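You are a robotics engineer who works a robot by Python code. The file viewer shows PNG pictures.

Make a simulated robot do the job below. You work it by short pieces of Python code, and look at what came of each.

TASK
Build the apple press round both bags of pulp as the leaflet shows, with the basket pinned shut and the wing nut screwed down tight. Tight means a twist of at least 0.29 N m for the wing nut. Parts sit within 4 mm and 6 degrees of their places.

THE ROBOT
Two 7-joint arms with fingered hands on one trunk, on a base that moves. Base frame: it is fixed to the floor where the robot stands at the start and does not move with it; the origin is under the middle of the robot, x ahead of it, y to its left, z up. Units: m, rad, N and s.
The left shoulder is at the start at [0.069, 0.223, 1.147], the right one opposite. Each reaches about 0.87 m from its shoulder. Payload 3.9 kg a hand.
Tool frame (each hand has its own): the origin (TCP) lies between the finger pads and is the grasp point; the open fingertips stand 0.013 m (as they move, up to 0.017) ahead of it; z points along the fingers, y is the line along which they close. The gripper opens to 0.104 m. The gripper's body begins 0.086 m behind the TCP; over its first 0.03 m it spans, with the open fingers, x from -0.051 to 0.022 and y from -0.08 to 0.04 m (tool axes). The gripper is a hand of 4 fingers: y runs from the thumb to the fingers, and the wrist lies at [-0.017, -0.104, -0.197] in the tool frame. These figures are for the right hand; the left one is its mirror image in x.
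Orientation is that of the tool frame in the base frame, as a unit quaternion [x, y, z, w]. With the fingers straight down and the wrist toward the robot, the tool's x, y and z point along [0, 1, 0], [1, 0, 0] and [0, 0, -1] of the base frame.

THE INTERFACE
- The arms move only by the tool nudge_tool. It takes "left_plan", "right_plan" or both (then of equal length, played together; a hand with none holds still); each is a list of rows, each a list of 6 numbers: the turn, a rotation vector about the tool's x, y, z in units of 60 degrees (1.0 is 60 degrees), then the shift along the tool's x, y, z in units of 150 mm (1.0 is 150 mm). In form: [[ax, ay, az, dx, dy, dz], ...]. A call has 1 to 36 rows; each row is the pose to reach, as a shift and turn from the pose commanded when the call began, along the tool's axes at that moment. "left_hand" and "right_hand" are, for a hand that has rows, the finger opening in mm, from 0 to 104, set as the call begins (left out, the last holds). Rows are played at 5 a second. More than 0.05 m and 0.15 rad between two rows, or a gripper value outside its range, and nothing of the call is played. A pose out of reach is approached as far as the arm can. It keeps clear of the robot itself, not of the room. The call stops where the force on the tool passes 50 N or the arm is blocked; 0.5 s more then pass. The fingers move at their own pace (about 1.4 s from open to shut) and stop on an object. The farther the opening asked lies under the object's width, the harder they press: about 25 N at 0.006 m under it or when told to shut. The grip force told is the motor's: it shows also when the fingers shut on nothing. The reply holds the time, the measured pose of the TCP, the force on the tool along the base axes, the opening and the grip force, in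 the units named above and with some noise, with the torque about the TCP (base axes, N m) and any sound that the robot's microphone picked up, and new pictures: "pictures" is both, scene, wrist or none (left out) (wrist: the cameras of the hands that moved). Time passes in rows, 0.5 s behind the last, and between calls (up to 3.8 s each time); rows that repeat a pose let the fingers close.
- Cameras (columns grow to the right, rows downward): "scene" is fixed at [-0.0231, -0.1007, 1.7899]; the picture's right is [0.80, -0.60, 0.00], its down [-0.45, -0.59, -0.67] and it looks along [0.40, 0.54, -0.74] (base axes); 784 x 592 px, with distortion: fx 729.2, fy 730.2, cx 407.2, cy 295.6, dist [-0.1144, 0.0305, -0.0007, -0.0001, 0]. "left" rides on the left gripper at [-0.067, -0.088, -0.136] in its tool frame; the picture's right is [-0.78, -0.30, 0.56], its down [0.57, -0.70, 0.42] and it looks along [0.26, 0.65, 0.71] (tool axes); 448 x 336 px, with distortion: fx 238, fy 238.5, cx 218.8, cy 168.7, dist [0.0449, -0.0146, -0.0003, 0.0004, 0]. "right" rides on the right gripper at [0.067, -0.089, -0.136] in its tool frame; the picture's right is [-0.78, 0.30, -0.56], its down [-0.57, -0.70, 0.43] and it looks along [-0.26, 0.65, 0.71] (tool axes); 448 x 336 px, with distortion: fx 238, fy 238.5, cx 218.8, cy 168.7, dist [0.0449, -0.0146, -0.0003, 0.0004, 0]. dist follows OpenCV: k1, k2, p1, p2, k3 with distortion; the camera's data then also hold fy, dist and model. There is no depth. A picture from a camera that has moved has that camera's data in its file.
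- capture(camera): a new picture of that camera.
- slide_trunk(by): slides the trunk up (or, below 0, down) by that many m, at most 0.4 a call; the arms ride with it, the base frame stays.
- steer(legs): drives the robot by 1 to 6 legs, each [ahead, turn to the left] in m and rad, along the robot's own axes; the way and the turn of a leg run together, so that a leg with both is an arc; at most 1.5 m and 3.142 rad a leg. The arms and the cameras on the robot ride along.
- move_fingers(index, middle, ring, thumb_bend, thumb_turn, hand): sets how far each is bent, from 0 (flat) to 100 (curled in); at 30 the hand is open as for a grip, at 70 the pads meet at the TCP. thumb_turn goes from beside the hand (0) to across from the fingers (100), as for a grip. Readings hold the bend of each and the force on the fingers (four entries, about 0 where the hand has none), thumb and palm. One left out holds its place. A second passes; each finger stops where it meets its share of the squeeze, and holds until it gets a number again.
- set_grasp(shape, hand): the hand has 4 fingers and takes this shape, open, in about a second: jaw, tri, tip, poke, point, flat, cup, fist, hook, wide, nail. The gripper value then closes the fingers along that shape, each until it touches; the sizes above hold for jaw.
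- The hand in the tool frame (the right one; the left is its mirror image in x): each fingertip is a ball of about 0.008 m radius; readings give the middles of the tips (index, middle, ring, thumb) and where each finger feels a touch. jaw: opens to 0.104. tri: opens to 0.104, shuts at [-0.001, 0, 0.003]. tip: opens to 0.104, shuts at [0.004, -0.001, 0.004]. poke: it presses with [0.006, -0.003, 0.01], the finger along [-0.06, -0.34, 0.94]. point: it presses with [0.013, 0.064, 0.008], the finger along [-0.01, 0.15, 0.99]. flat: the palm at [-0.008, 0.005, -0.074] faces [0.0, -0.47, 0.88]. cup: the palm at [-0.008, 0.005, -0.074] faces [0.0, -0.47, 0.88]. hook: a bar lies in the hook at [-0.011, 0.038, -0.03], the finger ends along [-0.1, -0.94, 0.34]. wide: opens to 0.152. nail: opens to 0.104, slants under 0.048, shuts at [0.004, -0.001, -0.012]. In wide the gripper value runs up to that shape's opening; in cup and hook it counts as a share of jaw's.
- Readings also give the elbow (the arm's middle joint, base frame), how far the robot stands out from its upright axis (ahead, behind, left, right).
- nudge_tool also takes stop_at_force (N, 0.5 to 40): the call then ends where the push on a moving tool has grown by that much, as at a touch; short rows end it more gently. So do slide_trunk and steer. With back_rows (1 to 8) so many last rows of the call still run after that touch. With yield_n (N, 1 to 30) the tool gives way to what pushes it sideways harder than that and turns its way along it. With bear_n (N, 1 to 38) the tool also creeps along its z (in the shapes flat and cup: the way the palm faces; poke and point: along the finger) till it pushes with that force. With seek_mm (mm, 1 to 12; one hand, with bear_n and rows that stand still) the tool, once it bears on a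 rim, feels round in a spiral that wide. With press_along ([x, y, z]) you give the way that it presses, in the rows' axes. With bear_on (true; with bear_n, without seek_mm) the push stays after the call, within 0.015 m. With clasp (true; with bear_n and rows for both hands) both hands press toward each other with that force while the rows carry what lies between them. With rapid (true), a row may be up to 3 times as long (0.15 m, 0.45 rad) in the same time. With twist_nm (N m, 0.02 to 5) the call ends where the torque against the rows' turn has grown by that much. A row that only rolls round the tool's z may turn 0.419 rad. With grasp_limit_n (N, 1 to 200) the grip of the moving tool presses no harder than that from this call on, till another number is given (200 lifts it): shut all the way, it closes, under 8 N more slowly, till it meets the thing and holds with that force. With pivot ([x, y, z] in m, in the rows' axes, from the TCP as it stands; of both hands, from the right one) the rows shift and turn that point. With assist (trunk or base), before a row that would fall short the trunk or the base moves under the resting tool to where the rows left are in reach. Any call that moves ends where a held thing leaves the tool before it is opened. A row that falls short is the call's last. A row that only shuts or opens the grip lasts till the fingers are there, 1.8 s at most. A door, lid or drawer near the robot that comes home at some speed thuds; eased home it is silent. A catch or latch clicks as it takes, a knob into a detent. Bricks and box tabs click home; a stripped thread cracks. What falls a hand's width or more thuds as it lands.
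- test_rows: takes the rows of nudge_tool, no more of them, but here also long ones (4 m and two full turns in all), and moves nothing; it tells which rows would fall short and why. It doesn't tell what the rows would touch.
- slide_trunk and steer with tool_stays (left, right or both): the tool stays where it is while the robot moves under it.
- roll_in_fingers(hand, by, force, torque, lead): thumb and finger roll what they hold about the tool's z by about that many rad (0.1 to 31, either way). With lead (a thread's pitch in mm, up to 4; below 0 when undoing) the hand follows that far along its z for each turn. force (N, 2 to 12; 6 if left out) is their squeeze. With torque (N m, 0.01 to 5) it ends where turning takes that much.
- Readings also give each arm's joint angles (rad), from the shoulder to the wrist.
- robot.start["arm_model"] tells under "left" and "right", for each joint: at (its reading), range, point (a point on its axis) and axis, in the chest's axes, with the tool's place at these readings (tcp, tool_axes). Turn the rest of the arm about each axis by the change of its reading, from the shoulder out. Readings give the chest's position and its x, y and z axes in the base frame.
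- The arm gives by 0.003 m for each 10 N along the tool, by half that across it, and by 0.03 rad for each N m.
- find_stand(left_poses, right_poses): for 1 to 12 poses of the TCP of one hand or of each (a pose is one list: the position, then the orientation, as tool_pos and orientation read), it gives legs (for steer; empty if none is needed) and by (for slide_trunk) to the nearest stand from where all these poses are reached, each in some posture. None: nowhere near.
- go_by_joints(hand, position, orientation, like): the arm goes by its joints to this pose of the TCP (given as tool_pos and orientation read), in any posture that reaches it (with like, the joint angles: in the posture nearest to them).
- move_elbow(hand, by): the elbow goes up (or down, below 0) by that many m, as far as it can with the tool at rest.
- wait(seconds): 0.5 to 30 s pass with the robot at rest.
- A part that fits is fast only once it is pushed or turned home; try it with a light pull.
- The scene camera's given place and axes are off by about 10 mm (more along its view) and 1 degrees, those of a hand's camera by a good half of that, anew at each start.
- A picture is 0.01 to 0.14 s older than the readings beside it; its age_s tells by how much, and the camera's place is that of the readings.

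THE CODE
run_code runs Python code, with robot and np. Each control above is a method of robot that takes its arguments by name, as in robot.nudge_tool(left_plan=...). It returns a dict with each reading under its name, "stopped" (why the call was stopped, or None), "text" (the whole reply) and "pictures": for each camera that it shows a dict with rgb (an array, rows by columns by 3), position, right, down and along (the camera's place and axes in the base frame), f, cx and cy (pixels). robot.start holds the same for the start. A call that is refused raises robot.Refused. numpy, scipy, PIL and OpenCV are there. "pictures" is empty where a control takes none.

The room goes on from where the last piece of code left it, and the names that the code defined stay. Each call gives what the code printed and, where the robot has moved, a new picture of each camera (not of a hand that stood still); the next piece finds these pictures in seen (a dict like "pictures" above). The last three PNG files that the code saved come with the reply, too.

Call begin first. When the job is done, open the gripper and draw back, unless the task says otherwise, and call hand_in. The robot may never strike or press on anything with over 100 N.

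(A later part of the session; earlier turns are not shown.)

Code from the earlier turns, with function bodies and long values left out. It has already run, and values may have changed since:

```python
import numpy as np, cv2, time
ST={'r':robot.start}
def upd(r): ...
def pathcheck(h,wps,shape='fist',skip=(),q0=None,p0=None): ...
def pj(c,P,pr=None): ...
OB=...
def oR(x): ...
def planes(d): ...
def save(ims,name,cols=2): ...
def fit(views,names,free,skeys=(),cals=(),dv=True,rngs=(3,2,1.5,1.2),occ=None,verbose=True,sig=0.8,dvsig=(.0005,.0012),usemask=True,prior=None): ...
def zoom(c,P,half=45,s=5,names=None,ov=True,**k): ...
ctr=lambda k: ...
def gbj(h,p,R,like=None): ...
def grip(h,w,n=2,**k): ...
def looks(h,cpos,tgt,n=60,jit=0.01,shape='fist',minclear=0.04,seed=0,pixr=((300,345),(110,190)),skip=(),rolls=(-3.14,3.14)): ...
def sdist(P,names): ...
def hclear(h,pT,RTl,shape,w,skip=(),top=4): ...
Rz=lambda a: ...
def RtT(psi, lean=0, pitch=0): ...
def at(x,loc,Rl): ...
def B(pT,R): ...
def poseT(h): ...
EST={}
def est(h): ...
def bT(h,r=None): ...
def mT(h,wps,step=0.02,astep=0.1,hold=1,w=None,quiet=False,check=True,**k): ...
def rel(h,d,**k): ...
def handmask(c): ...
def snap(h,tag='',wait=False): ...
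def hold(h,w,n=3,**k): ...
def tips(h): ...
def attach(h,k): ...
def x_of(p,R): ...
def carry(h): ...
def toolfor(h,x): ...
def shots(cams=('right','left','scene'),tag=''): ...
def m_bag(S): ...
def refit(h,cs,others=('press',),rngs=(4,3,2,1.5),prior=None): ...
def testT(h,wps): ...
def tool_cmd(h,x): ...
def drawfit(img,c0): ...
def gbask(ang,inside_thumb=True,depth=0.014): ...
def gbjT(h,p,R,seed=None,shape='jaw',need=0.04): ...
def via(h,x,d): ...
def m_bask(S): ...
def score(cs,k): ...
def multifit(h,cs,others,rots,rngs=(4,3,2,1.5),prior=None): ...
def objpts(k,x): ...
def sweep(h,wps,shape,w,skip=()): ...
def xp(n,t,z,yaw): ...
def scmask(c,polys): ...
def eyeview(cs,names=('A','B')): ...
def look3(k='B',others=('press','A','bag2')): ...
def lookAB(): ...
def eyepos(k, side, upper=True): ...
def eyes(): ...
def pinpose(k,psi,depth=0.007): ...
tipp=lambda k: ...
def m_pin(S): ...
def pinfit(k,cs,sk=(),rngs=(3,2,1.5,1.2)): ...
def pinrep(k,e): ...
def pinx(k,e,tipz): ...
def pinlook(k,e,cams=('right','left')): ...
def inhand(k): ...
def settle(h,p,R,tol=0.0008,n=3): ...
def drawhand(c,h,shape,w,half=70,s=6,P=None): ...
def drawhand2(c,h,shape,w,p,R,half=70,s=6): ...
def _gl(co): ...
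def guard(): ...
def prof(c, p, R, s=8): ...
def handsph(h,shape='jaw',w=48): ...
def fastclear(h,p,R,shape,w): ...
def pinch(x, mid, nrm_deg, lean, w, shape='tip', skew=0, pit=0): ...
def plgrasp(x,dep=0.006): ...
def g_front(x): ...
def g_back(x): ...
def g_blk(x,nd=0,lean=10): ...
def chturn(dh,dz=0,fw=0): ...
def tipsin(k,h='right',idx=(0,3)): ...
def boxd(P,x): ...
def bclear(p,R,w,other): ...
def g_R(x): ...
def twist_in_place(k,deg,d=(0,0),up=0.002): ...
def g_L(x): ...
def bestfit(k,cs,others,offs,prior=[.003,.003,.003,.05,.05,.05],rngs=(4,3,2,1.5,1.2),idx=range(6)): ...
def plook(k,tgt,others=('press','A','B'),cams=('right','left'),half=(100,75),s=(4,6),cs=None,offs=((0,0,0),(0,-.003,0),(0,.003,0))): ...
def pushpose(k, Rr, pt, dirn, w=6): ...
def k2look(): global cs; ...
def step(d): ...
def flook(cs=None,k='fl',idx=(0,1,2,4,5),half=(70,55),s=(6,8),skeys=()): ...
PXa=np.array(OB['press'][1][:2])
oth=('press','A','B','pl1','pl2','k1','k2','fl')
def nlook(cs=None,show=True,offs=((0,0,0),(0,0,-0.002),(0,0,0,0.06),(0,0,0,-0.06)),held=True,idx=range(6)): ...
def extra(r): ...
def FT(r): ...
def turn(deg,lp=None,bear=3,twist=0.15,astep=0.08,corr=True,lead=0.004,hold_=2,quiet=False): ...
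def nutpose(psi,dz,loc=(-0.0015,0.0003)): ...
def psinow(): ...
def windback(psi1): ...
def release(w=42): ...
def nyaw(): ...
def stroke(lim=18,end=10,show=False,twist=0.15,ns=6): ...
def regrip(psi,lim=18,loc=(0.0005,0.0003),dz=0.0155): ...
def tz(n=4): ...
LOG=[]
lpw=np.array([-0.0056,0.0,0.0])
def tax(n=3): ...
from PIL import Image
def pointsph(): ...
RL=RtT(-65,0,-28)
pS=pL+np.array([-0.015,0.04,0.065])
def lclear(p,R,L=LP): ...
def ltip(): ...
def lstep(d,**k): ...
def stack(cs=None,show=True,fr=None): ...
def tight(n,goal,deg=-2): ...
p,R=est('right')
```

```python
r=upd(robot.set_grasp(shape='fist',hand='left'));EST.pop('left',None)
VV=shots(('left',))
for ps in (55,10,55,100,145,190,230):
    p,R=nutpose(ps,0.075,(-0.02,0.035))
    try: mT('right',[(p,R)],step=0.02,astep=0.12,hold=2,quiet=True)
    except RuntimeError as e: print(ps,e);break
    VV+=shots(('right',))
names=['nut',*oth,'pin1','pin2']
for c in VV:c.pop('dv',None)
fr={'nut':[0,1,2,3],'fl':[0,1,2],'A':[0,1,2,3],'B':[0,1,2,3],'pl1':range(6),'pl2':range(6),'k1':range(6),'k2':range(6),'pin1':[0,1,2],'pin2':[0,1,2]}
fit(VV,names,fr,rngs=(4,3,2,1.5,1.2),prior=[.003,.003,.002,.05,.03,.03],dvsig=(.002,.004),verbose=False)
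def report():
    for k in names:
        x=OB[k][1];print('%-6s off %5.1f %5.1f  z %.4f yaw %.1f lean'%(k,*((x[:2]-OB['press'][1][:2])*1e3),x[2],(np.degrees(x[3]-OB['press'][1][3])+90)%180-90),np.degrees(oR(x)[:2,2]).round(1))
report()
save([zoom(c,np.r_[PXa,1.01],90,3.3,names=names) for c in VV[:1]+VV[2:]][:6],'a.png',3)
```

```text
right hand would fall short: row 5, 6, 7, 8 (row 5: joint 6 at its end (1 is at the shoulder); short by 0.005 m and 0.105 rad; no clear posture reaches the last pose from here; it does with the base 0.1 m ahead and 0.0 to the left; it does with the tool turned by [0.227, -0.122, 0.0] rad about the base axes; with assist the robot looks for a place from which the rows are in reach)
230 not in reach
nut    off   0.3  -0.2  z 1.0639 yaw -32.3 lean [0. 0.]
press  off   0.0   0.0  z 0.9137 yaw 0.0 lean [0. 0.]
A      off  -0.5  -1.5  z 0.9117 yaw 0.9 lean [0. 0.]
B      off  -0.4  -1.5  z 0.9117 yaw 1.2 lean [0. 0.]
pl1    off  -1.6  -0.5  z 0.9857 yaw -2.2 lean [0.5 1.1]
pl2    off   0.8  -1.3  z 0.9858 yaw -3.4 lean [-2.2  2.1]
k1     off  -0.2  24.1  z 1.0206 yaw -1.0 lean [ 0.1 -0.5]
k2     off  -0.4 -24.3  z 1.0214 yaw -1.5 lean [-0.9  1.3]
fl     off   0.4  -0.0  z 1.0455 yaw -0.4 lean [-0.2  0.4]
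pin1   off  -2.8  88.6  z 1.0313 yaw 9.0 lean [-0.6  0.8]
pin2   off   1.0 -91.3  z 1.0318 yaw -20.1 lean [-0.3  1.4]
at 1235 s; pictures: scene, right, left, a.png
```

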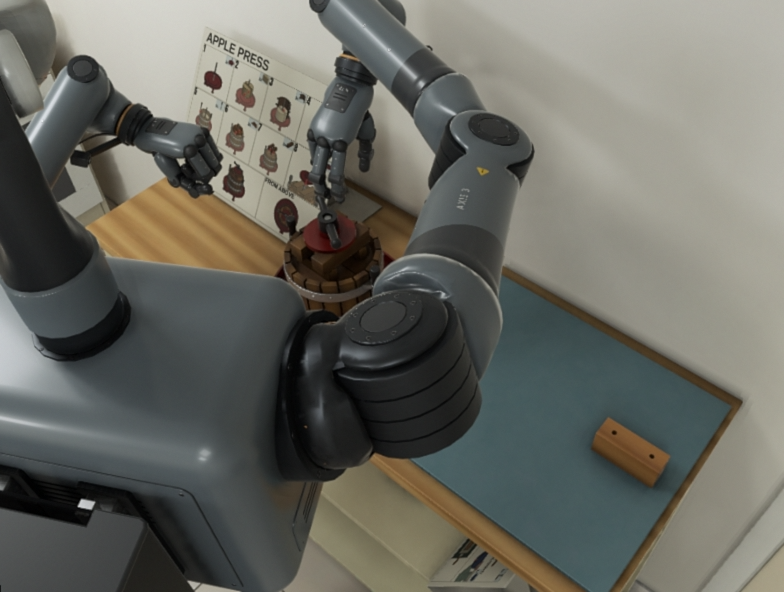

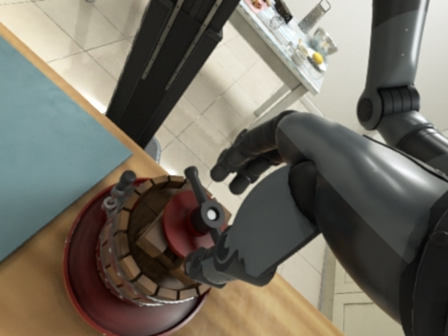

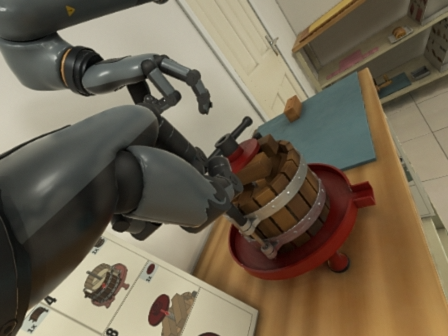

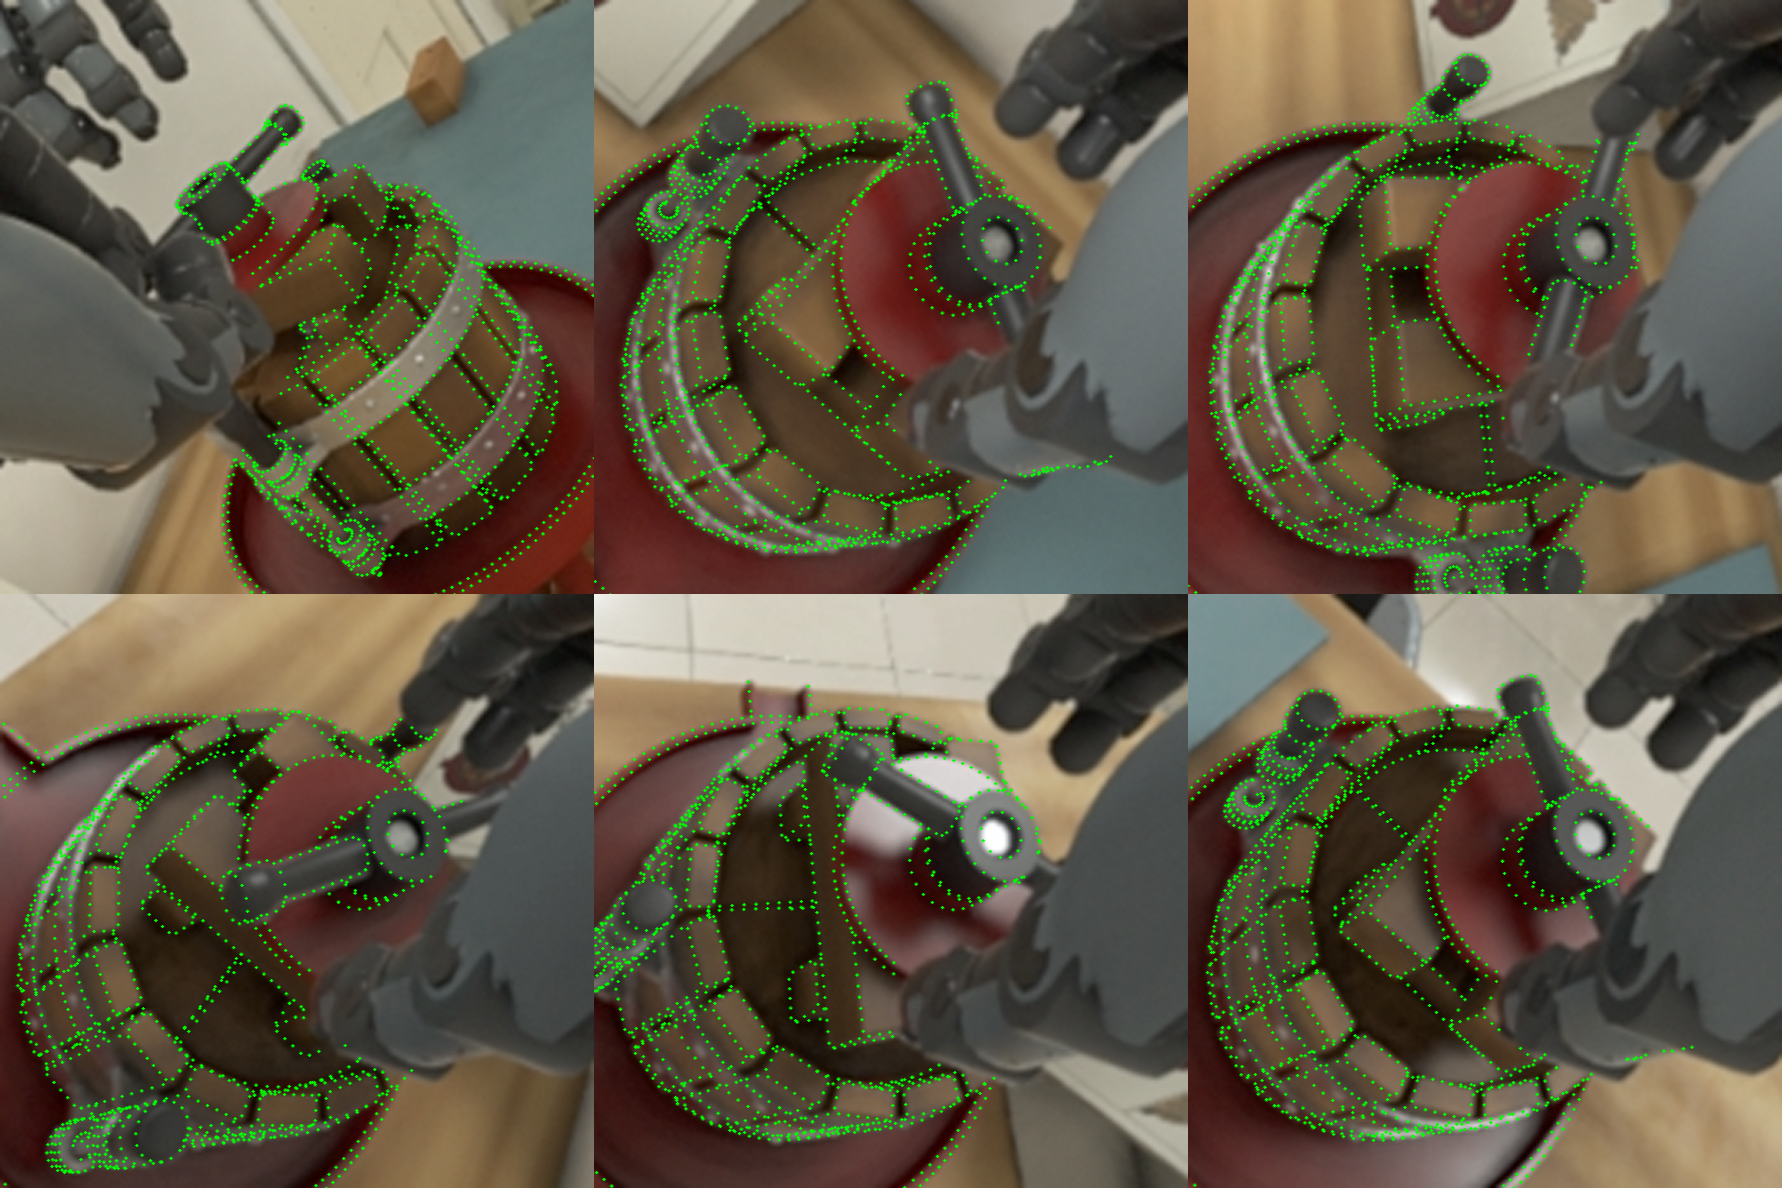

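```python
p,R=est('right')
mT('right',[(np.array([0.47,0.50,1.16]),RtT(150,0,0)),(np.array([0.47,0.46,1.17]),RtT(110,0,0))],step=0.03,astep=0.12,hold=0)
wr=[(np.array([0.46,0.36,1.16]),RtT(70,0,-10)),(np.array([0.44,0.24,1.12]),RtT(50,0,-20))]
print(pathcheck('right',[B(*w) for w in wr],'jaw',('tray',))[0]);
if testT('right',wr): mT('right',wr,step=0.03,astep=0.12,hold=1)
wl=[(np.array([0.33,0.76,1.15]),RL)]
print(pathcheck('left',[B(*w) for w in wl],'fist',('tray',))[0]);print(testT('left',wl))
```

```text
right t 1237.8 p [0.4687 0.4604 1.1692] psi 109.8 z [ 0.    -0.002 -1.   ] F [-0.   0.9 -0.7] T [-0.02 -0.02  0.  ] w 0.0597 g 0.0 ff [0.0, 0.1, 0.0, 0.0, 0.0, 0.0] 
(np.float64(0.03792485994881292), 'spindle')
10 right hand would fall short: row 7, 8, 9, 10 (row 7: the arm would meet the robot's body; short by 0.017 m and 0.052 rad; another posture of the arm reaches the last pose; with assist the robot looks for a place from which the rows are in reach)
(np.float64(0.17628504180358034), 'spindle')
3 every row is in reach
True
at 1238 s; pictures: scene, right
```

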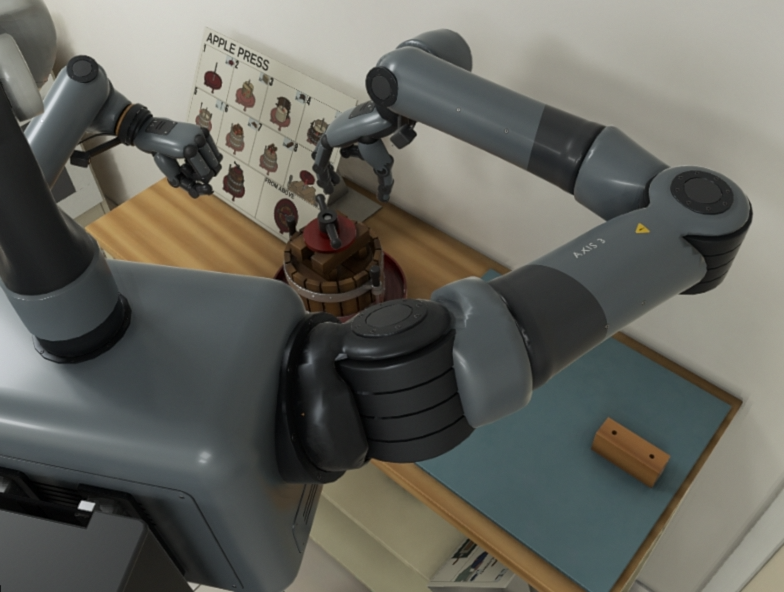

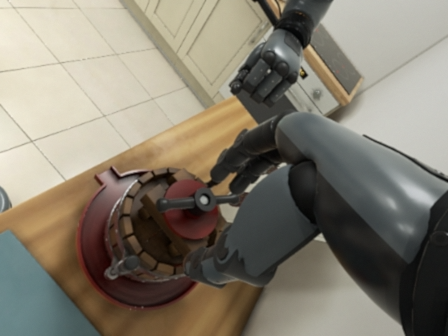

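```python
mT('left',wl,step=0.02,hold=1)
for wr in ([(np.array([0.52,0.30,1.14]),RtT(90,0,0))],[(np.array([0.52,0.32,1.13]),RtT(110,0,0))],[(np.array([0.52,0.35,1.15]),RtT(110,0,0))]):
    wr=[(np.array([0.49,0.40,1.17]),RtT(105,0,0))]+wr
    pc=pathcheck('right',[B(*w) for w in wr],'jaw',('tray','spindle'))[0];print(pc)
    if pc[0]>0.04 and testT('right',wr): mT('right',wr,step=0.02,astep=0.1,hold=1);break
for h in ('left','right'):
    r=upd(robot.set_grasp(shape='jaw',hand=h));EST.pop(h,None);bT(h,r)
r=upd(robot.wait(seconds=3))
c=shots(('scene',))[0]
Image.fromarray(np.array(c['rgb'])[20:340,170:450]).resize((1120,1280),Image.LANCZOS).save('a.png')
```

```text
left t 1239.7 p [0.3294 0.7608 1.1492] psi -65.0 z [ 0.197 -0.423 -0.884] F [-0.3 -0.3 -0.6] T [-0.02  0.01  0.01] w 0.0 g 0.0 ff [0.0, 0.0, 0.0, 0.0, 0.0, 0.0] 
(np.float64(0.14099812646830145), 'parts')
5 every row is in reach
right t 1242.1 p [0.5206 0.2986 1.1394] psi 90.1 z [ 0.     0.004 -1.   ] F [ 0.8 -0.5 -0.7] T [ 0.02  0.02 -0.01] w 0.0597 g 0.1 ff [0.0, 0.0, 0.0, 0.0, 0.1, 0.0] 
left t 1243.0 p [0.3294 0.7613 1.1488] psi -65.0 z [ 0.196 -0.421 -0.885] F [-0.4 -0.5  0. ] T [ 0.02 -0.01 -0.01] w 0.094 g 0.0 ff [0.1, 0.0, 0.0, 0.0, 0.0, 0.0] 
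right t 1244.2 p [0.5205 0.299  1.1392] psi 90.2 z [ 0.002  0.002 -1.   ] F [-0.2  0.   0.1] T [-0.01 -0.03 -0.02] w 0.101 g 0.0 ff [0.0, 0.0, 0.0, 0.0, 0.1, 0.1]
at 1249 s; pictures: scene, right, left, a.png
```

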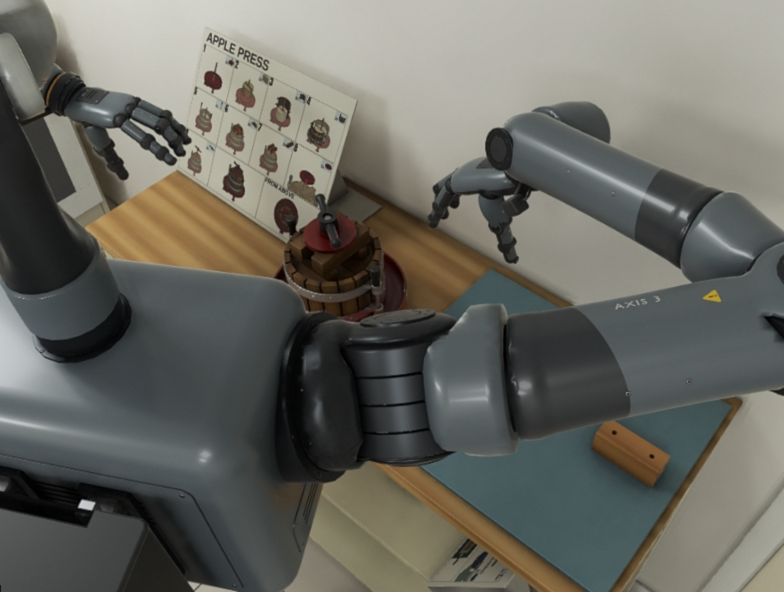

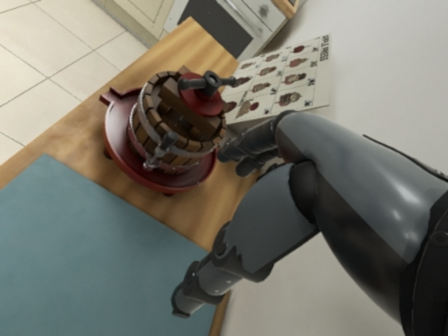

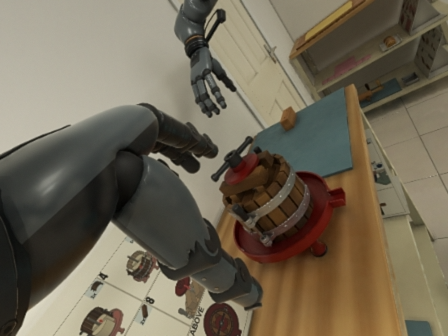

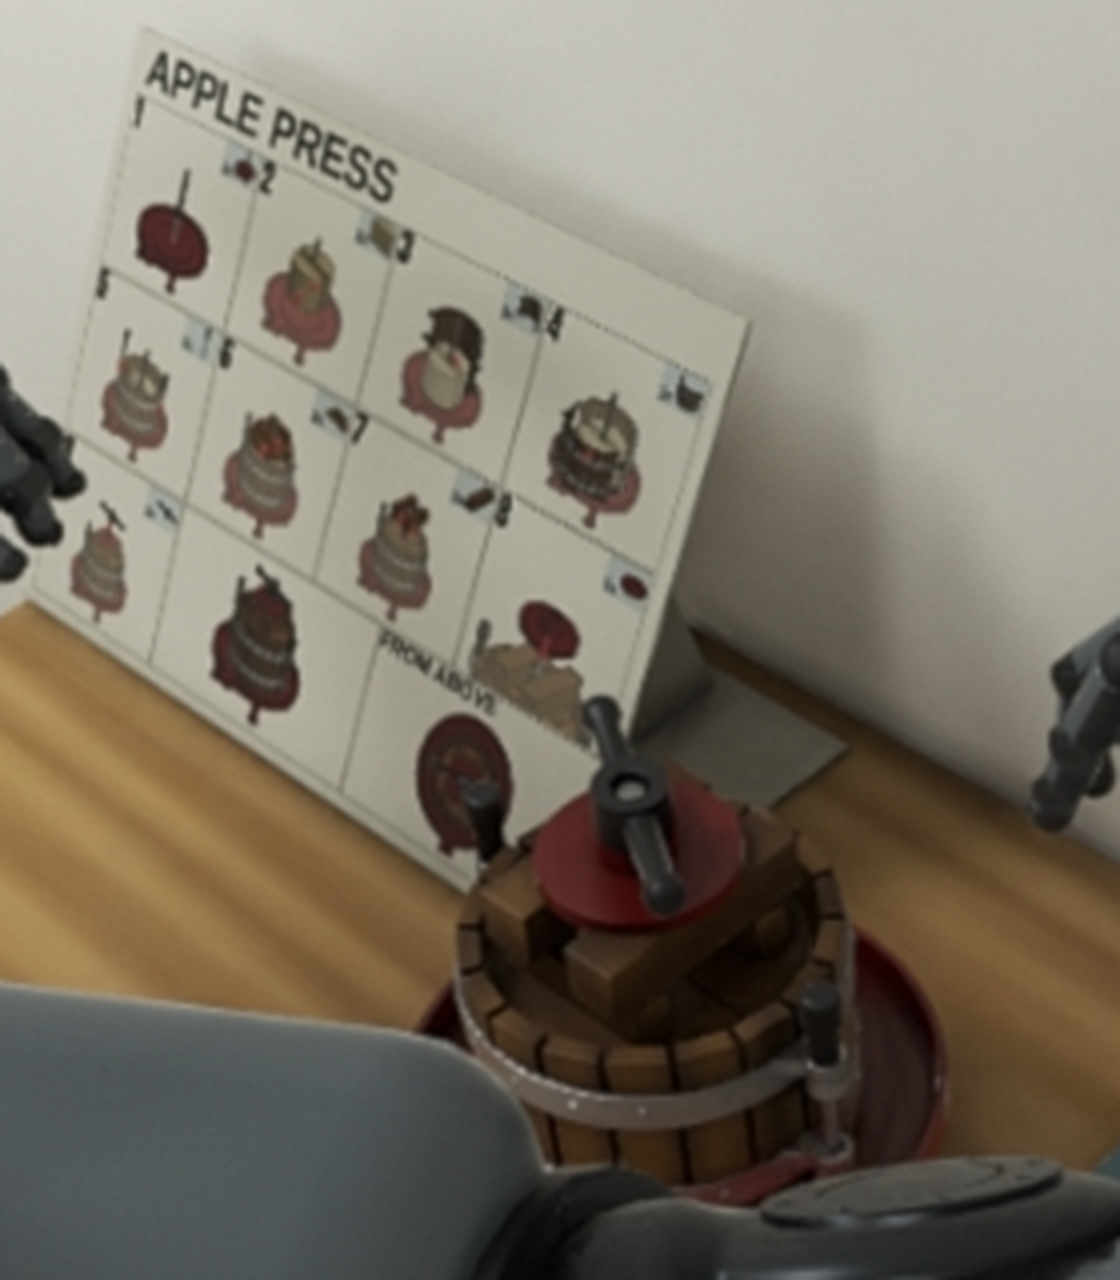

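```python
cs=shots(('right','left'))
for c in cs:c.pop('dv',None)
fit(cs,names,{'nut':[2,3],'pin1':[2],'pin2':[2]},rngs=(4,3,2,1.5),prior=[.003,.003,.002,.05,.03,.03],dvsig=(.002,.004),verbose=False)
report()
out=[]
for c in cs:
    u=pj(c,np.array([[PXa[0],PXa[1],0.99]]))[0];im=Image.fromarray(np.array(c['rgb'])).crop((int(u[0]-75),int(u[1]-75),int(u[0]+75),int(u[1]+75))).resize((900,900),Image.LANCZOS)
    out.append(np.clip(np.array(im)*1.4,0,255).astype(np.uint8))
Image.fromarray(np.hstack(out)).save('a.png')
```

```text
nut    off   0.3  -0.2  z 1.0641 yaw -32.1 lean [0. 0.]
press  off   0.0   0.0  z 0.9137 yaw 0.0 lean [0. 0.]
A      off  -0.5  -1.5  z 0.9117 yaw 0.9 lean [0. 0.]
B      off  -0.4  -1.5  z 0.9117 yaw 1.2 lean [0. 0.]
pl1    off  -1.6  -0.5  z 0.9857 yaw -2.2 lean [0.5 1.1]
pl2    off   0.8  -1.3  z 0.9858 yaw -3.4 lean [-2.2  2.1]
k1     off  -0.2  24.1  z 1.0206 yaw -1.0 lean [ 0.1 -0.5]
k2     off  -0.4 -24.3  z 1.0214 yaw -1.5 lean [-0.9  1.3]
fl     off   0.4  -0.0  z 1.0455 yaw -0.4 lean [-0.2  0.4]
pin1   off  -2.8  88.6  z 1.0312 yaw 9.0 lean [-0.6  0.8]
pin2   off   1.0 -91.3  z 1.0333 yaw -20.1 lean [-0.3  1.4]
at 1253 s; pictures: scene, a.png
```

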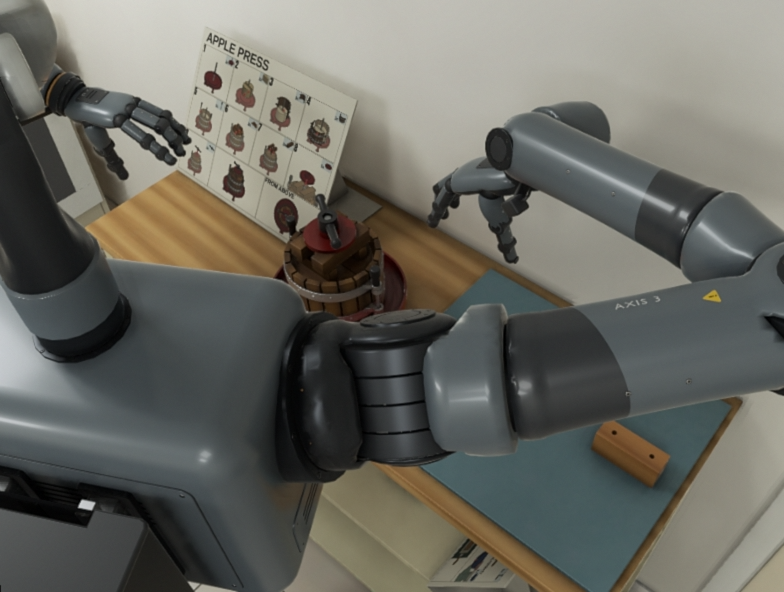

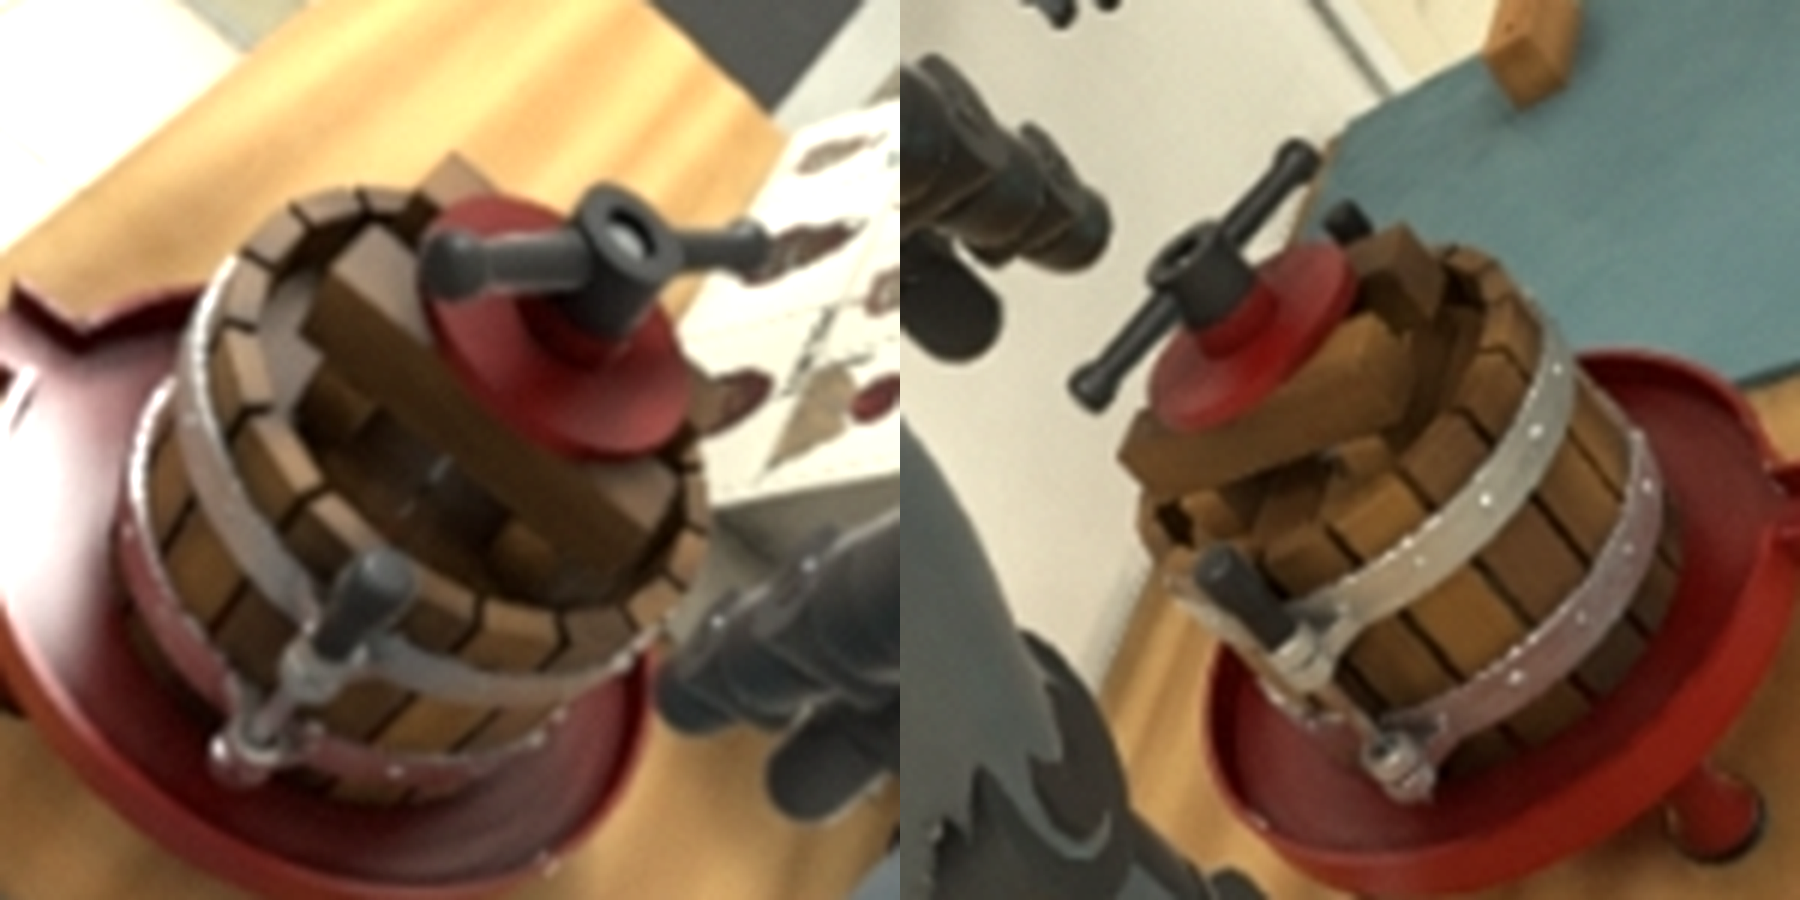

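Request:
hand_in()

```text
Handed in.
```

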